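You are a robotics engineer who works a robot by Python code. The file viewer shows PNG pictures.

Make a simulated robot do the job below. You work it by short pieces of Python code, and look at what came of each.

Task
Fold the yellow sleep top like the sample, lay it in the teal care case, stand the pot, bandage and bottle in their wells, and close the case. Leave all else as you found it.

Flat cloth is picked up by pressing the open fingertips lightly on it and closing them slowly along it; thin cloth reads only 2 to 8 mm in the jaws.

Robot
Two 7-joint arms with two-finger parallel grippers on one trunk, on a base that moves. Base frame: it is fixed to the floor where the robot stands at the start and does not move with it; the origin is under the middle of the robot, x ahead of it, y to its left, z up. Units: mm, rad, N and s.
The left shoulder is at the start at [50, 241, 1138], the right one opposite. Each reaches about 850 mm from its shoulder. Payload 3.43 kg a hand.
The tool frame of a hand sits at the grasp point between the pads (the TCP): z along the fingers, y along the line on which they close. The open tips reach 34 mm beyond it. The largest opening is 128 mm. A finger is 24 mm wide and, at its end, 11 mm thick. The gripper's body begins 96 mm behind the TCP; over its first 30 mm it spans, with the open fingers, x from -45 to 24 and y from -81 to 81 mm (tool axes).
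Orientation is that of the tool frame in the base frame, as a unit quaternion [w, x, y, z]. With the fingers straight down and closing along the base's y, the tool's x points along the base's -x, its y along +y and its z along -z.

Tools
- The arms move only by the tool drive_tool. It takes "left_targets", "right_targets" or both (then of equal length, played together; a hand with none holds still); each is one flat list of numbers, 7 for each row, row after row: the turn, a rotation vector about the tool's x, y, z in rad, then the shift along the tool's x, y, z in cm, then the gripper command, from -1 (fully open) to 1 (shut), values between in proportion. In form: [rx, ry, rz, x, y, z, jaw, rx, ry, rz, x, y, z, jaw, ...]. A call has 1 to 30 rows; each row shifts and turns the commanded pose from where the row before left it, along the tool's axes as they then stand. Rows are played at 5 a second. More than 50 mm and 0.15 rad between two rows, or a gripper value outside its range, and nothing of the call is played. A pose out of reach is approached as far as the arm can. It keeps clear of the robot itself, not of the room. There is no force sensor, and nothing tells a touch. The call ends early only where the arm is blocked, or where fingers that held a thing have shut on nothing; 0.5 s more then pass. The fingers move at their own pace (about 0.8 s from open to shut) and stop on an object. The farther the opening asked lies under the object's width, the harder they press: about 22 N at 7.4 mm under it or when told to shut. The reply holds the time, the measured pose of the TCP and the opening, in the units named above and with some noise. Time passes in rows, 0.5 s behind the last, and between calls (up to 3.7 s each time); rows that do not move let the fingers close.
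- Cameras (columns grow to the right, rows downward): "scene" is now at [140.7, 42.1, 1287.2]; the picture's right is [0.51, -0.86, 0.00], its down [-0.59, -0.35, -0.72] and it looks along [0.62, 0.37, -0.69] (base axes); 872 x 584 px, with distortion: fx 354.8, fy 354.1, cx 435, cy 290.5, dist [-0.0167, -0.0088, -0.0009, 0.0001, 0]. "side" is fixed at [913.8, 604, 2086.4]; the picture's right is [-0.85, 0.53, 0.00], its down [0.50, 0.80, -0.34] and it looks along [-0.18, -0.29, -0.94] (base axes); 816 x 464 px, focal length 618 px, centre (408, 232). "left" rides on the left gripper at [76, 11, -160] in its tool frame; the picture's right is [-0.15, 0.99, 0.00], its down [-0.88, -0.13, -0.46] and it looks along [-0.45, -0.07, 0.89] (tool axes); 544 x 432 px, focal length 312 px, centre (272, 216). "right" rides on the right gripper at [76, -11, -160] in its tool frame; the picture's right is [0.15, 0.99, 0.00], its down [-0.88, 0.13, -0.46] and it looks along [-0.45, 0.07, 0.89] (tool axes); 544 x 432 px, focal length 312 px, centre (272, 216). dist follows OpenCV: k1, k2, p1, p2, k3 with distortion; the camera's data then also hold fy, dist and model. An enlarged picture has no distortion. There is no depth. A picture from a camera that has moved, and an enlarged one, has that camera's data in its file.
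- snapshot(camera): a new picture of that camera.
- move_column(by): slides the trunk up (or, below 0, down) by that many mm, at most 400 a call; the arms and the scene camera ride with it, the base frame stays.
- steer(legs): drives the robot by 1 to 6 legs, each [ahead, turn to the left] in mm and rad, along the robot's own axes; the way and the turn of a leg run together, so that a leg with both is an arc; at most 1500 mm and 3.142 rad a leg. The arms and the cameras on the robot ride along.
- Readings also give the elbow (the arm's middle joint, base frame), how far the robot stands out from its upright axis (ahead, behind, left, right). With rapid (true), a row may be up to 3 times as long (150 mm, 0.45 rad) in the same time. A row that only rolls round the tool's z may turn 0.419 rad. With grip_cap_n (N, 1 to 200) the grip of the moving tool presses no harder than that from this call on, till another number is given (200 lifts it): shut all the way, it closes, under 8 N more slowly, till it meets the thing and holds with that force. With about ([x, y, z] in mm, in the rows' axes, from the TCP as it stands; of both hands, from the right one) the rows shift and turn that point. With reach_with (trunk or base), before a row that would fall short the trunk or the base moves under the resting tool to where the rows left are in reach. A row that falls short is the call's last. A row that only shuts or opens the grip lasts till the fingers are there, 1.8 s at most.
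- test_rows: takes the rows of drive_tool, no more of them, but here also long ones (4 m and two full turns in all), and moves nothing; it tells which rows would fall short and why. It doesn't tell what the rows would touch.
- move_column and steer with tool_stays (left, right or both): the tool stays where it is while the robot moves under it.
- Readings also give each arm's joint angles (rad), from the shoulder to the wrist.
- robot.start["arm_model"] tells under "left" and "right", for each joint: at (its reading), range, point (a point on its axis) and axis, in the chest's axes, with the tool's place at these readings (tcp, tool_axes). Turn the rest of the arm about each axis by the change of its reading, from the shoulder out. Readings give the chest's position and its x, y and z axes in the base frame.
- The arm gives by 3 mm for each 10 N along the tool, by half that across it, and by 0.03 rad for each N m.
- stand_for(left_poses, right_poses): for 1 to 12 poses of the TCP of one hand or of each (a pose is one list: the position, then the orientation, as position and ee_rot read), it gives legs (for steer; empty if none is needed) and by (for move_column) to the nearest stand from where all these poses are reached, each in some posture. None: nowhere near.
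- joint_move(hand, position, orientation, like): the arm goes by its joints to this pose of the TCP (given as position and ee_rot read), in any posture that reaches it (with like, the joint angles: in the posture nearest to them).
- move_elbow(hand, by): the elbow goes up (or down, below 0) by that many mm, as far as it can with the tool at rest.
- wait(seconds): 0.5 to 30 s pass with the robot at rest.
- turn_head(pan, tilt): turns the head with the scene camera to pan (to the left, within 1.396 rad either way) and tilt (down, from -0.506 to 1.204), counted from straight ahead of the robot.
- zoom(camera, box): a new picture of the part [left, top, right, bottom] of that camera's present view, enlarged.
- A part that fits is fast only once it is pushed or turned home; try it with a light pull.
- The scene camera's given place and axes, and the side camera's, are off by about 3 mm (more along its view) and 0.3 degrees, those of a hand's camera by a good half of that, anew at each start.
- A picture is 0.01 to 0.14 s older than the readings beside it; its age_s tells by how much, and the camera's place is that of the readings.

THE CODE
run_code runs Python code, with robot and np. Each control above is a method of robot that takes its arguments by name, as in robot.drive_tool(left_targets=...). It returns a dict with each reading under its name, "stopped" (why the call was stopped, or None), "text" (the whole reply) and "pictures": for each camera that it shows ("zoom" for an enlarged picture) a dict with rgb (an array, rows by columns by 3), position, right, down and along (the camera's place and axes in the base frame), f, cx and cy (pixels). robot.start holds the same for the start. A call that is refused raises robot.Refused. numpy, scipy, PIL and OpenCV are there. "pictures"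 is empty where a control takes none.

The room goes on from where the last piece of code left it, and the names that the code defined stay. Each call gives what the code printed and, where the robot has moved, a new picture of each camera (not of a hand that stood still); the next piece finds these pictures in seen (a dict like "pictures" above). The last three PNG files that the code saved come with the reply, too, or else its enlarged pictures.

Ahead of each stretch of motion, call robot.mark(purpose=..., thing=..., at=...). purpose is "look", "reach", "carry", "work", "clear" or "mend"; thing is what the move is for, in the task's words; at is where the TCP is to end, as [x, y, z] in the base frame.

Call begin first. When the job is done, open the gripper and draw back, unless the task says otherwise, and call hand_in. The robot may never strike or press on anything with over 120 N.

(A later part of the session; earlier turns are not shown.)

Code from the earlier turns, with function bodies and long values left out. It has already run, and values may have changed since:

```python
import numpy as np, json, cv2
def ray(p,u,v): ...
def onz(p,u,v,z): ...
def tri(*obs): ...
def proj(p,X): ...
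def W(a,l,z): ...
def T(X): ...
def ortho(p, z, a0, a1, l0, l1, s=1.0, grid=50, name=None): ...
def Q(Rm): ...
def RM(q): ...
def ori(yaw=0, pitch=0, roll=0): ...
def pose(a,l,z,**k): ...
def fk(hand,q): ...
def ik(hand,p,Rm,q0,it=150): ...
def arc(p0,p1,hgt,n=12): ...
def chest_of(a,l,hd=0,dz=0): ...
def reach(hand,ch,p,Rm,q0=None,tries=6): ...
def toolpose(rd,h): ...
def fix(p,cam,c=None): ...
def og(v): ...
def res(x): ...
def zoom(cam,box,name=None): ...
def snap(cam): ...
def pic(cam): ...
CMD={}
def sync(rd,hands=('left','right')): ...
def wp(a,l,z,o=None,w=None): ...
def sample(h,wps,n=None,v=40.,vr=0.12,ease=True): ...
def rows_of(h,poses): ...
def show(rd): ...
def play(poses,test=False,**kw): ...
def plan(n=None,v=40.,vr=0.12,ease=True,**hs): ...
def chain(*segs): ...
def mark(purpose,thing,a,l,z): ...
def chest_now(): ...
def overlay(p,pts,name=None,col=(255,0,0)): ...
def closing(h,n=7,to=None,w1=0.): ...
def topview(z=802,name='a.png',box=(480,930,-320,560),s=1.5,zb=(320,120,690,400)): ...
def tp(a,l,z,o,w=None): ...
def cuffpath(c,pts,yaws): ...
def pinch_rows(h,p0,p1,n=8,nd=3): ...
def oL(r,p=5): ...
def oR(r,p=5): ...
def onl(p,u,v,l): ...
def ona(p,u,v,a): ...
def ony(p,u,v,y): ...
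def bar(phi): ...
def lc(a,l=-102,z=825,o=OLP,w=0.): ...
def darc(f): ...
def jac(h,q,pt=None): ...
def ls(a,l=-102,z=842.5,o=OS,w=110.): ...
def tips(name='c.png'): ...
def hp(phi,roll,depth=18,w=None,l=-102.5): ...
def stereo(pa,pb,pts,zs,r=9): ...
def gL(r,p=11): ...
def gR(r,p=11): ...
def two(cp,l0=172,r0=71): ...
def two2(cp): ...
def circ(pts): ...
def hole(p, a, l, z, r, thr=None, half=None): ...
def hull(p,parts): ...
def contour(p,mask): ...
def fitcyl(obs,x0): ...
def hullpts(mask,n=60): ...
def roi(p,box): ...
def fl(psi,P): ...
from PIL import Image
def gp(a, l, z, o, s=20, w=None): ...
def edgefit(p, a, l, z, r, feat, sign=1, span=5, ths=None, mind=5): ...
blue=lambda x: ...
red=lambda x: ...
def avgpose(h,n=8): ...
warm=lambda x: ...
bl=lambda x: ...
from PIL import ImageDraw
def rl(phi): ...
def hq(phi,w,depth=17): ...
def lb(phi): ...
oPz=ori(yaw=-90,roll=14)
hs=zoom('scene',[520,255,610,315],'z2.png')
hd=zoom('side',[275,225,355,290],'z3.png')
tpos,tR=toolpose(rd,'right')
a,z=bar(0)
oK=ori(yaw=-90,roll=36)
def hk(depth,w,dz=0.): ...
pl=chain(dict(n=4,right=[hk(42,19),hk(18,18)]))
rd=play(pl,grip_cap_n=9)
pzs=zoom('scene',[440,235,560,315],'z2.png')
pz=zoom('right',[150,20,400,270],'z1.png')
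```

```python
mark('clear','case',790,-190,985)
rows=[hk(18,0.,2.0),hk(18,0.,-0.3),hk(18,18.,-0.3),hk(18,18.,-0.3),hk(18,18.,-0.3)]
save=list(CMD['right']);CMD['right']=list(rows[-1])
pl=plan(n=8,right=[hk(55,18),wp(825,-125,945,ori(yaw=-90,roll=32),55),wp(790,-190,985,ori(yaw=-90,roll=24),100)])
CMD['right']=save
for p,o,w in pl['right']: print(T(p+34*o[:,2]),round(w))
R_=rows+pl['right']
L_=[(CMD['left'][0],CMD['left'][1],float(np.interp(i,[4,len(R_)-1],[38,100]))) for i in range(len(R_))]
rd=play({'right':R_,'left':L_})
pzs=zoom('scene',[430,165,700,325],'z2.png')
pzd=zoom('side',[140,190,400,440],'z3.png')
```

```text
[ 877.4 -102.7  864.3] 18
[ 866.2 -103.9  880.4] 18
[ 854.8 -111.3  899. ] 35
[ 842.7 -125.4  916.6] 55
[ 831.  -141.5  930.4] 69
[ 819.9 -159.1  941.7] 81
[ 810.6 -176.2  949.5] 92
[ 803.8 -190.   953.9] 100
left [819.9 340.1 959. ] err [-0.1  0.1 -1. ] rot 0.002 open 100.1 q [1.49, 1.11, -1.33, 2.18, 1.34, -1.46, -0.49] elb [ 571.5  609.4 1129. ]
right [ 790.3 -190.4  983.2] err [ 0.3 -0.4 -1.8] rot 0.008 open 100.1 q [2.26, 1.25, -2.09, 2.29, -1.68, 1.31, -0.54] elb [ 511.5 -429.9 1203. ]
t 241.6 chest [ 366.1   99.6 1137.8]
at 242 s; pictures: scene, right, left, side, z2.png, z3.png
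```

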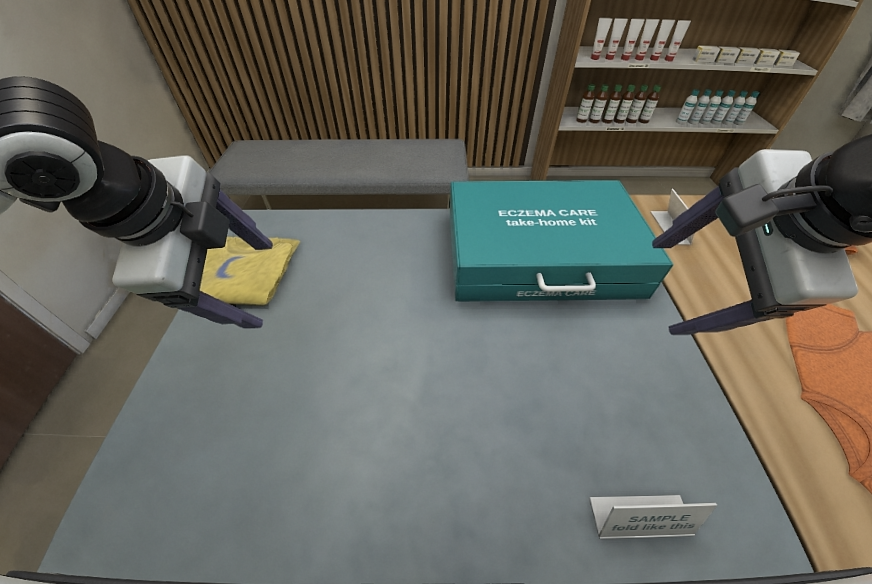

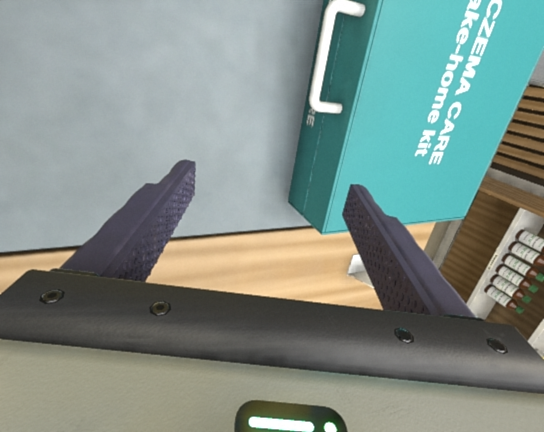

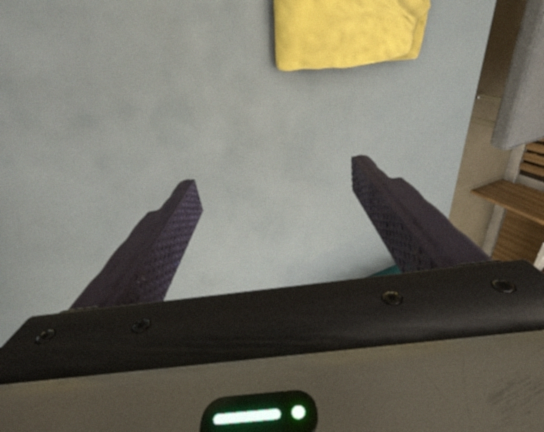

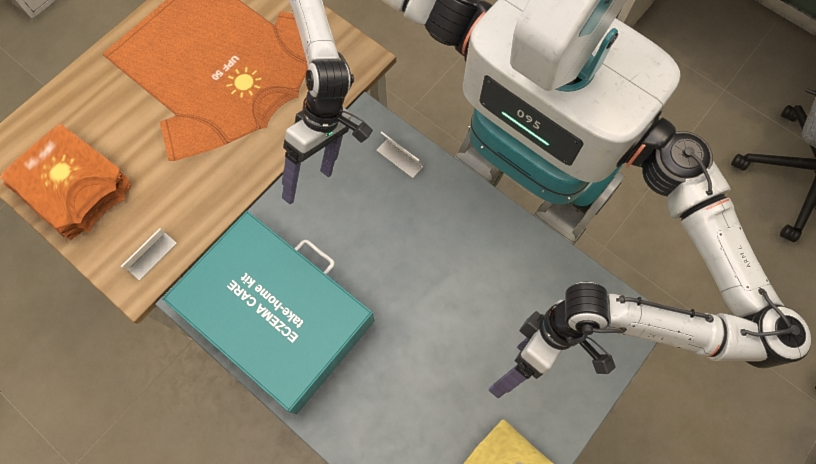

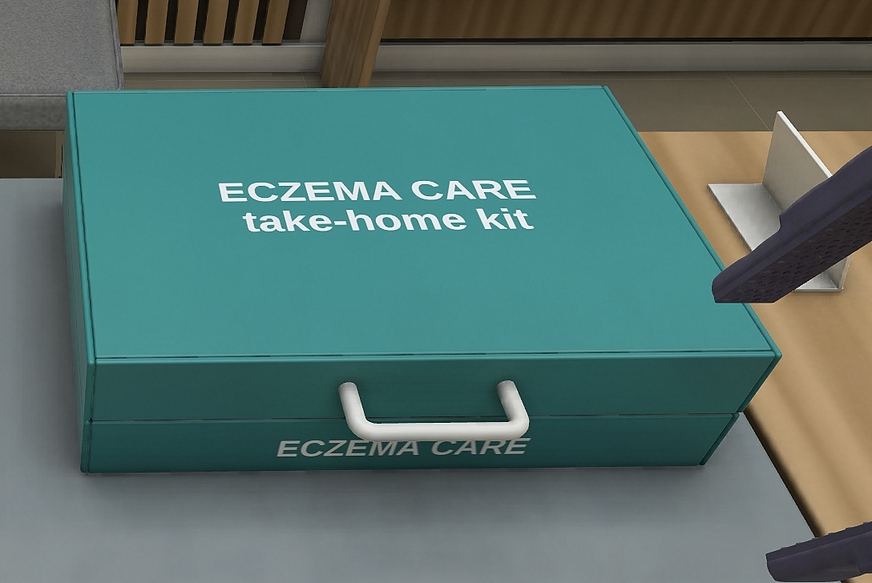

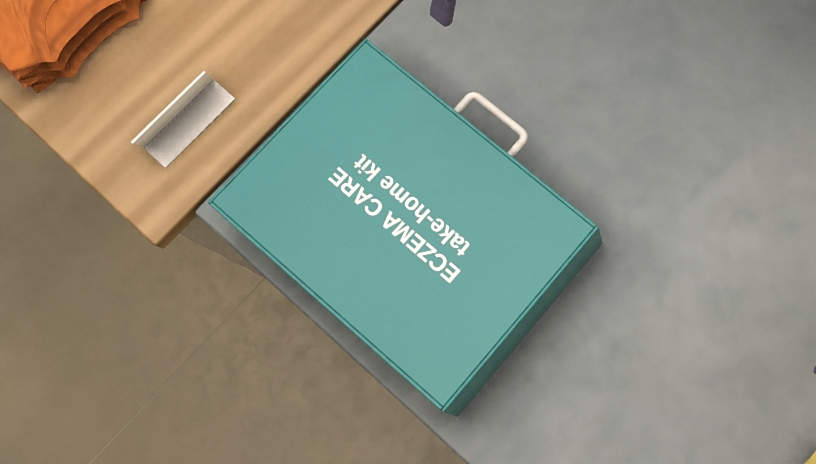

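```python
s0=robot.start['pictures']['side']['rgb'];s1=seen['side']['rgb']
Image.fromarray(np.vstack([s0,s1])).save('cmp.png')
Image.fromarray(((s0.astype(int)+s1)//2).astype(np.uint8)).resize((1224,696)).save('mix.png')
```

```text
at 242 s; pictures: cmp.png, mix.png
```

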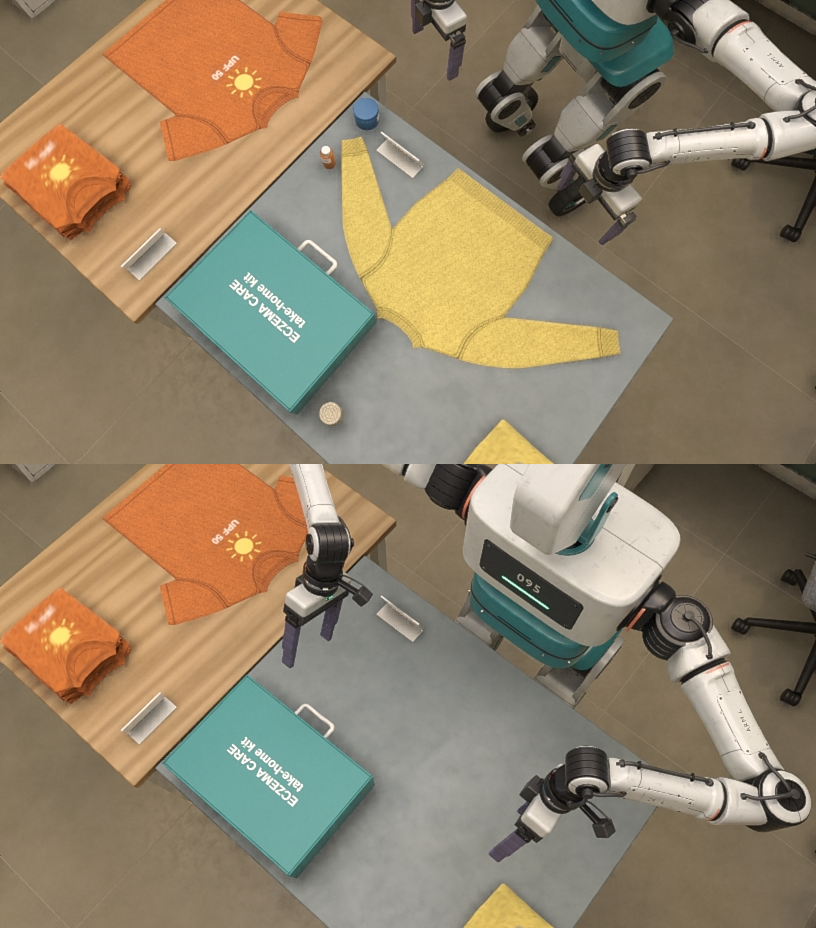

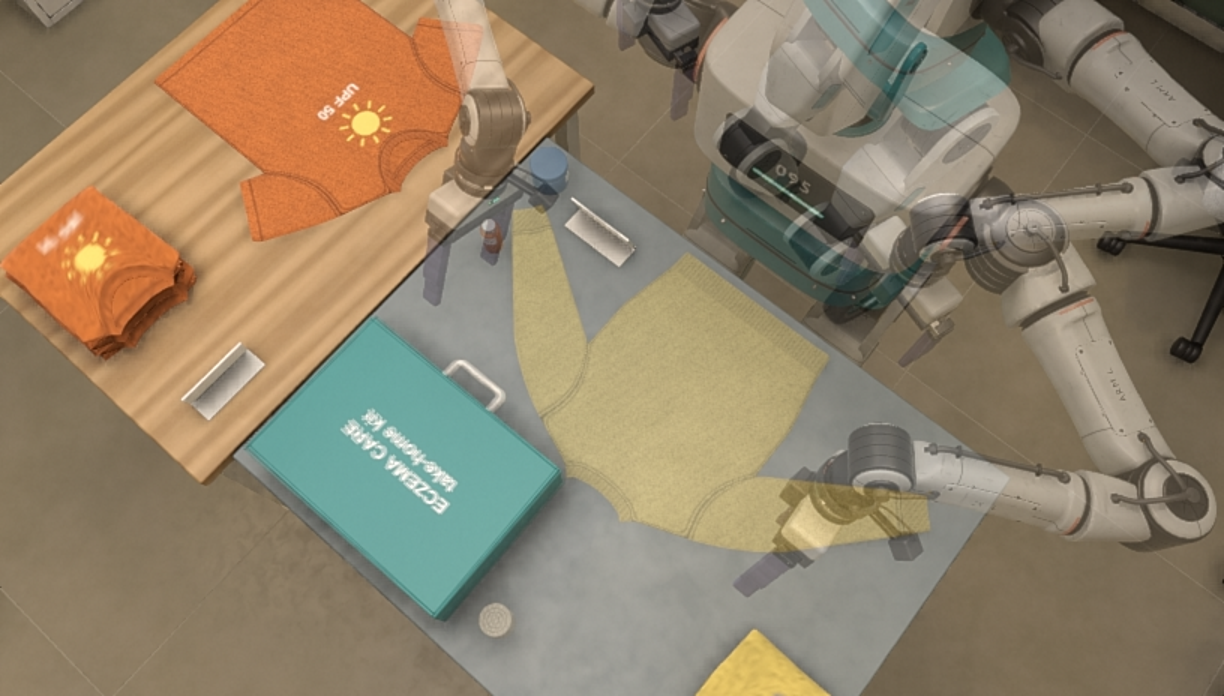

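Request:
hand_in()

```text
Handed in.
```

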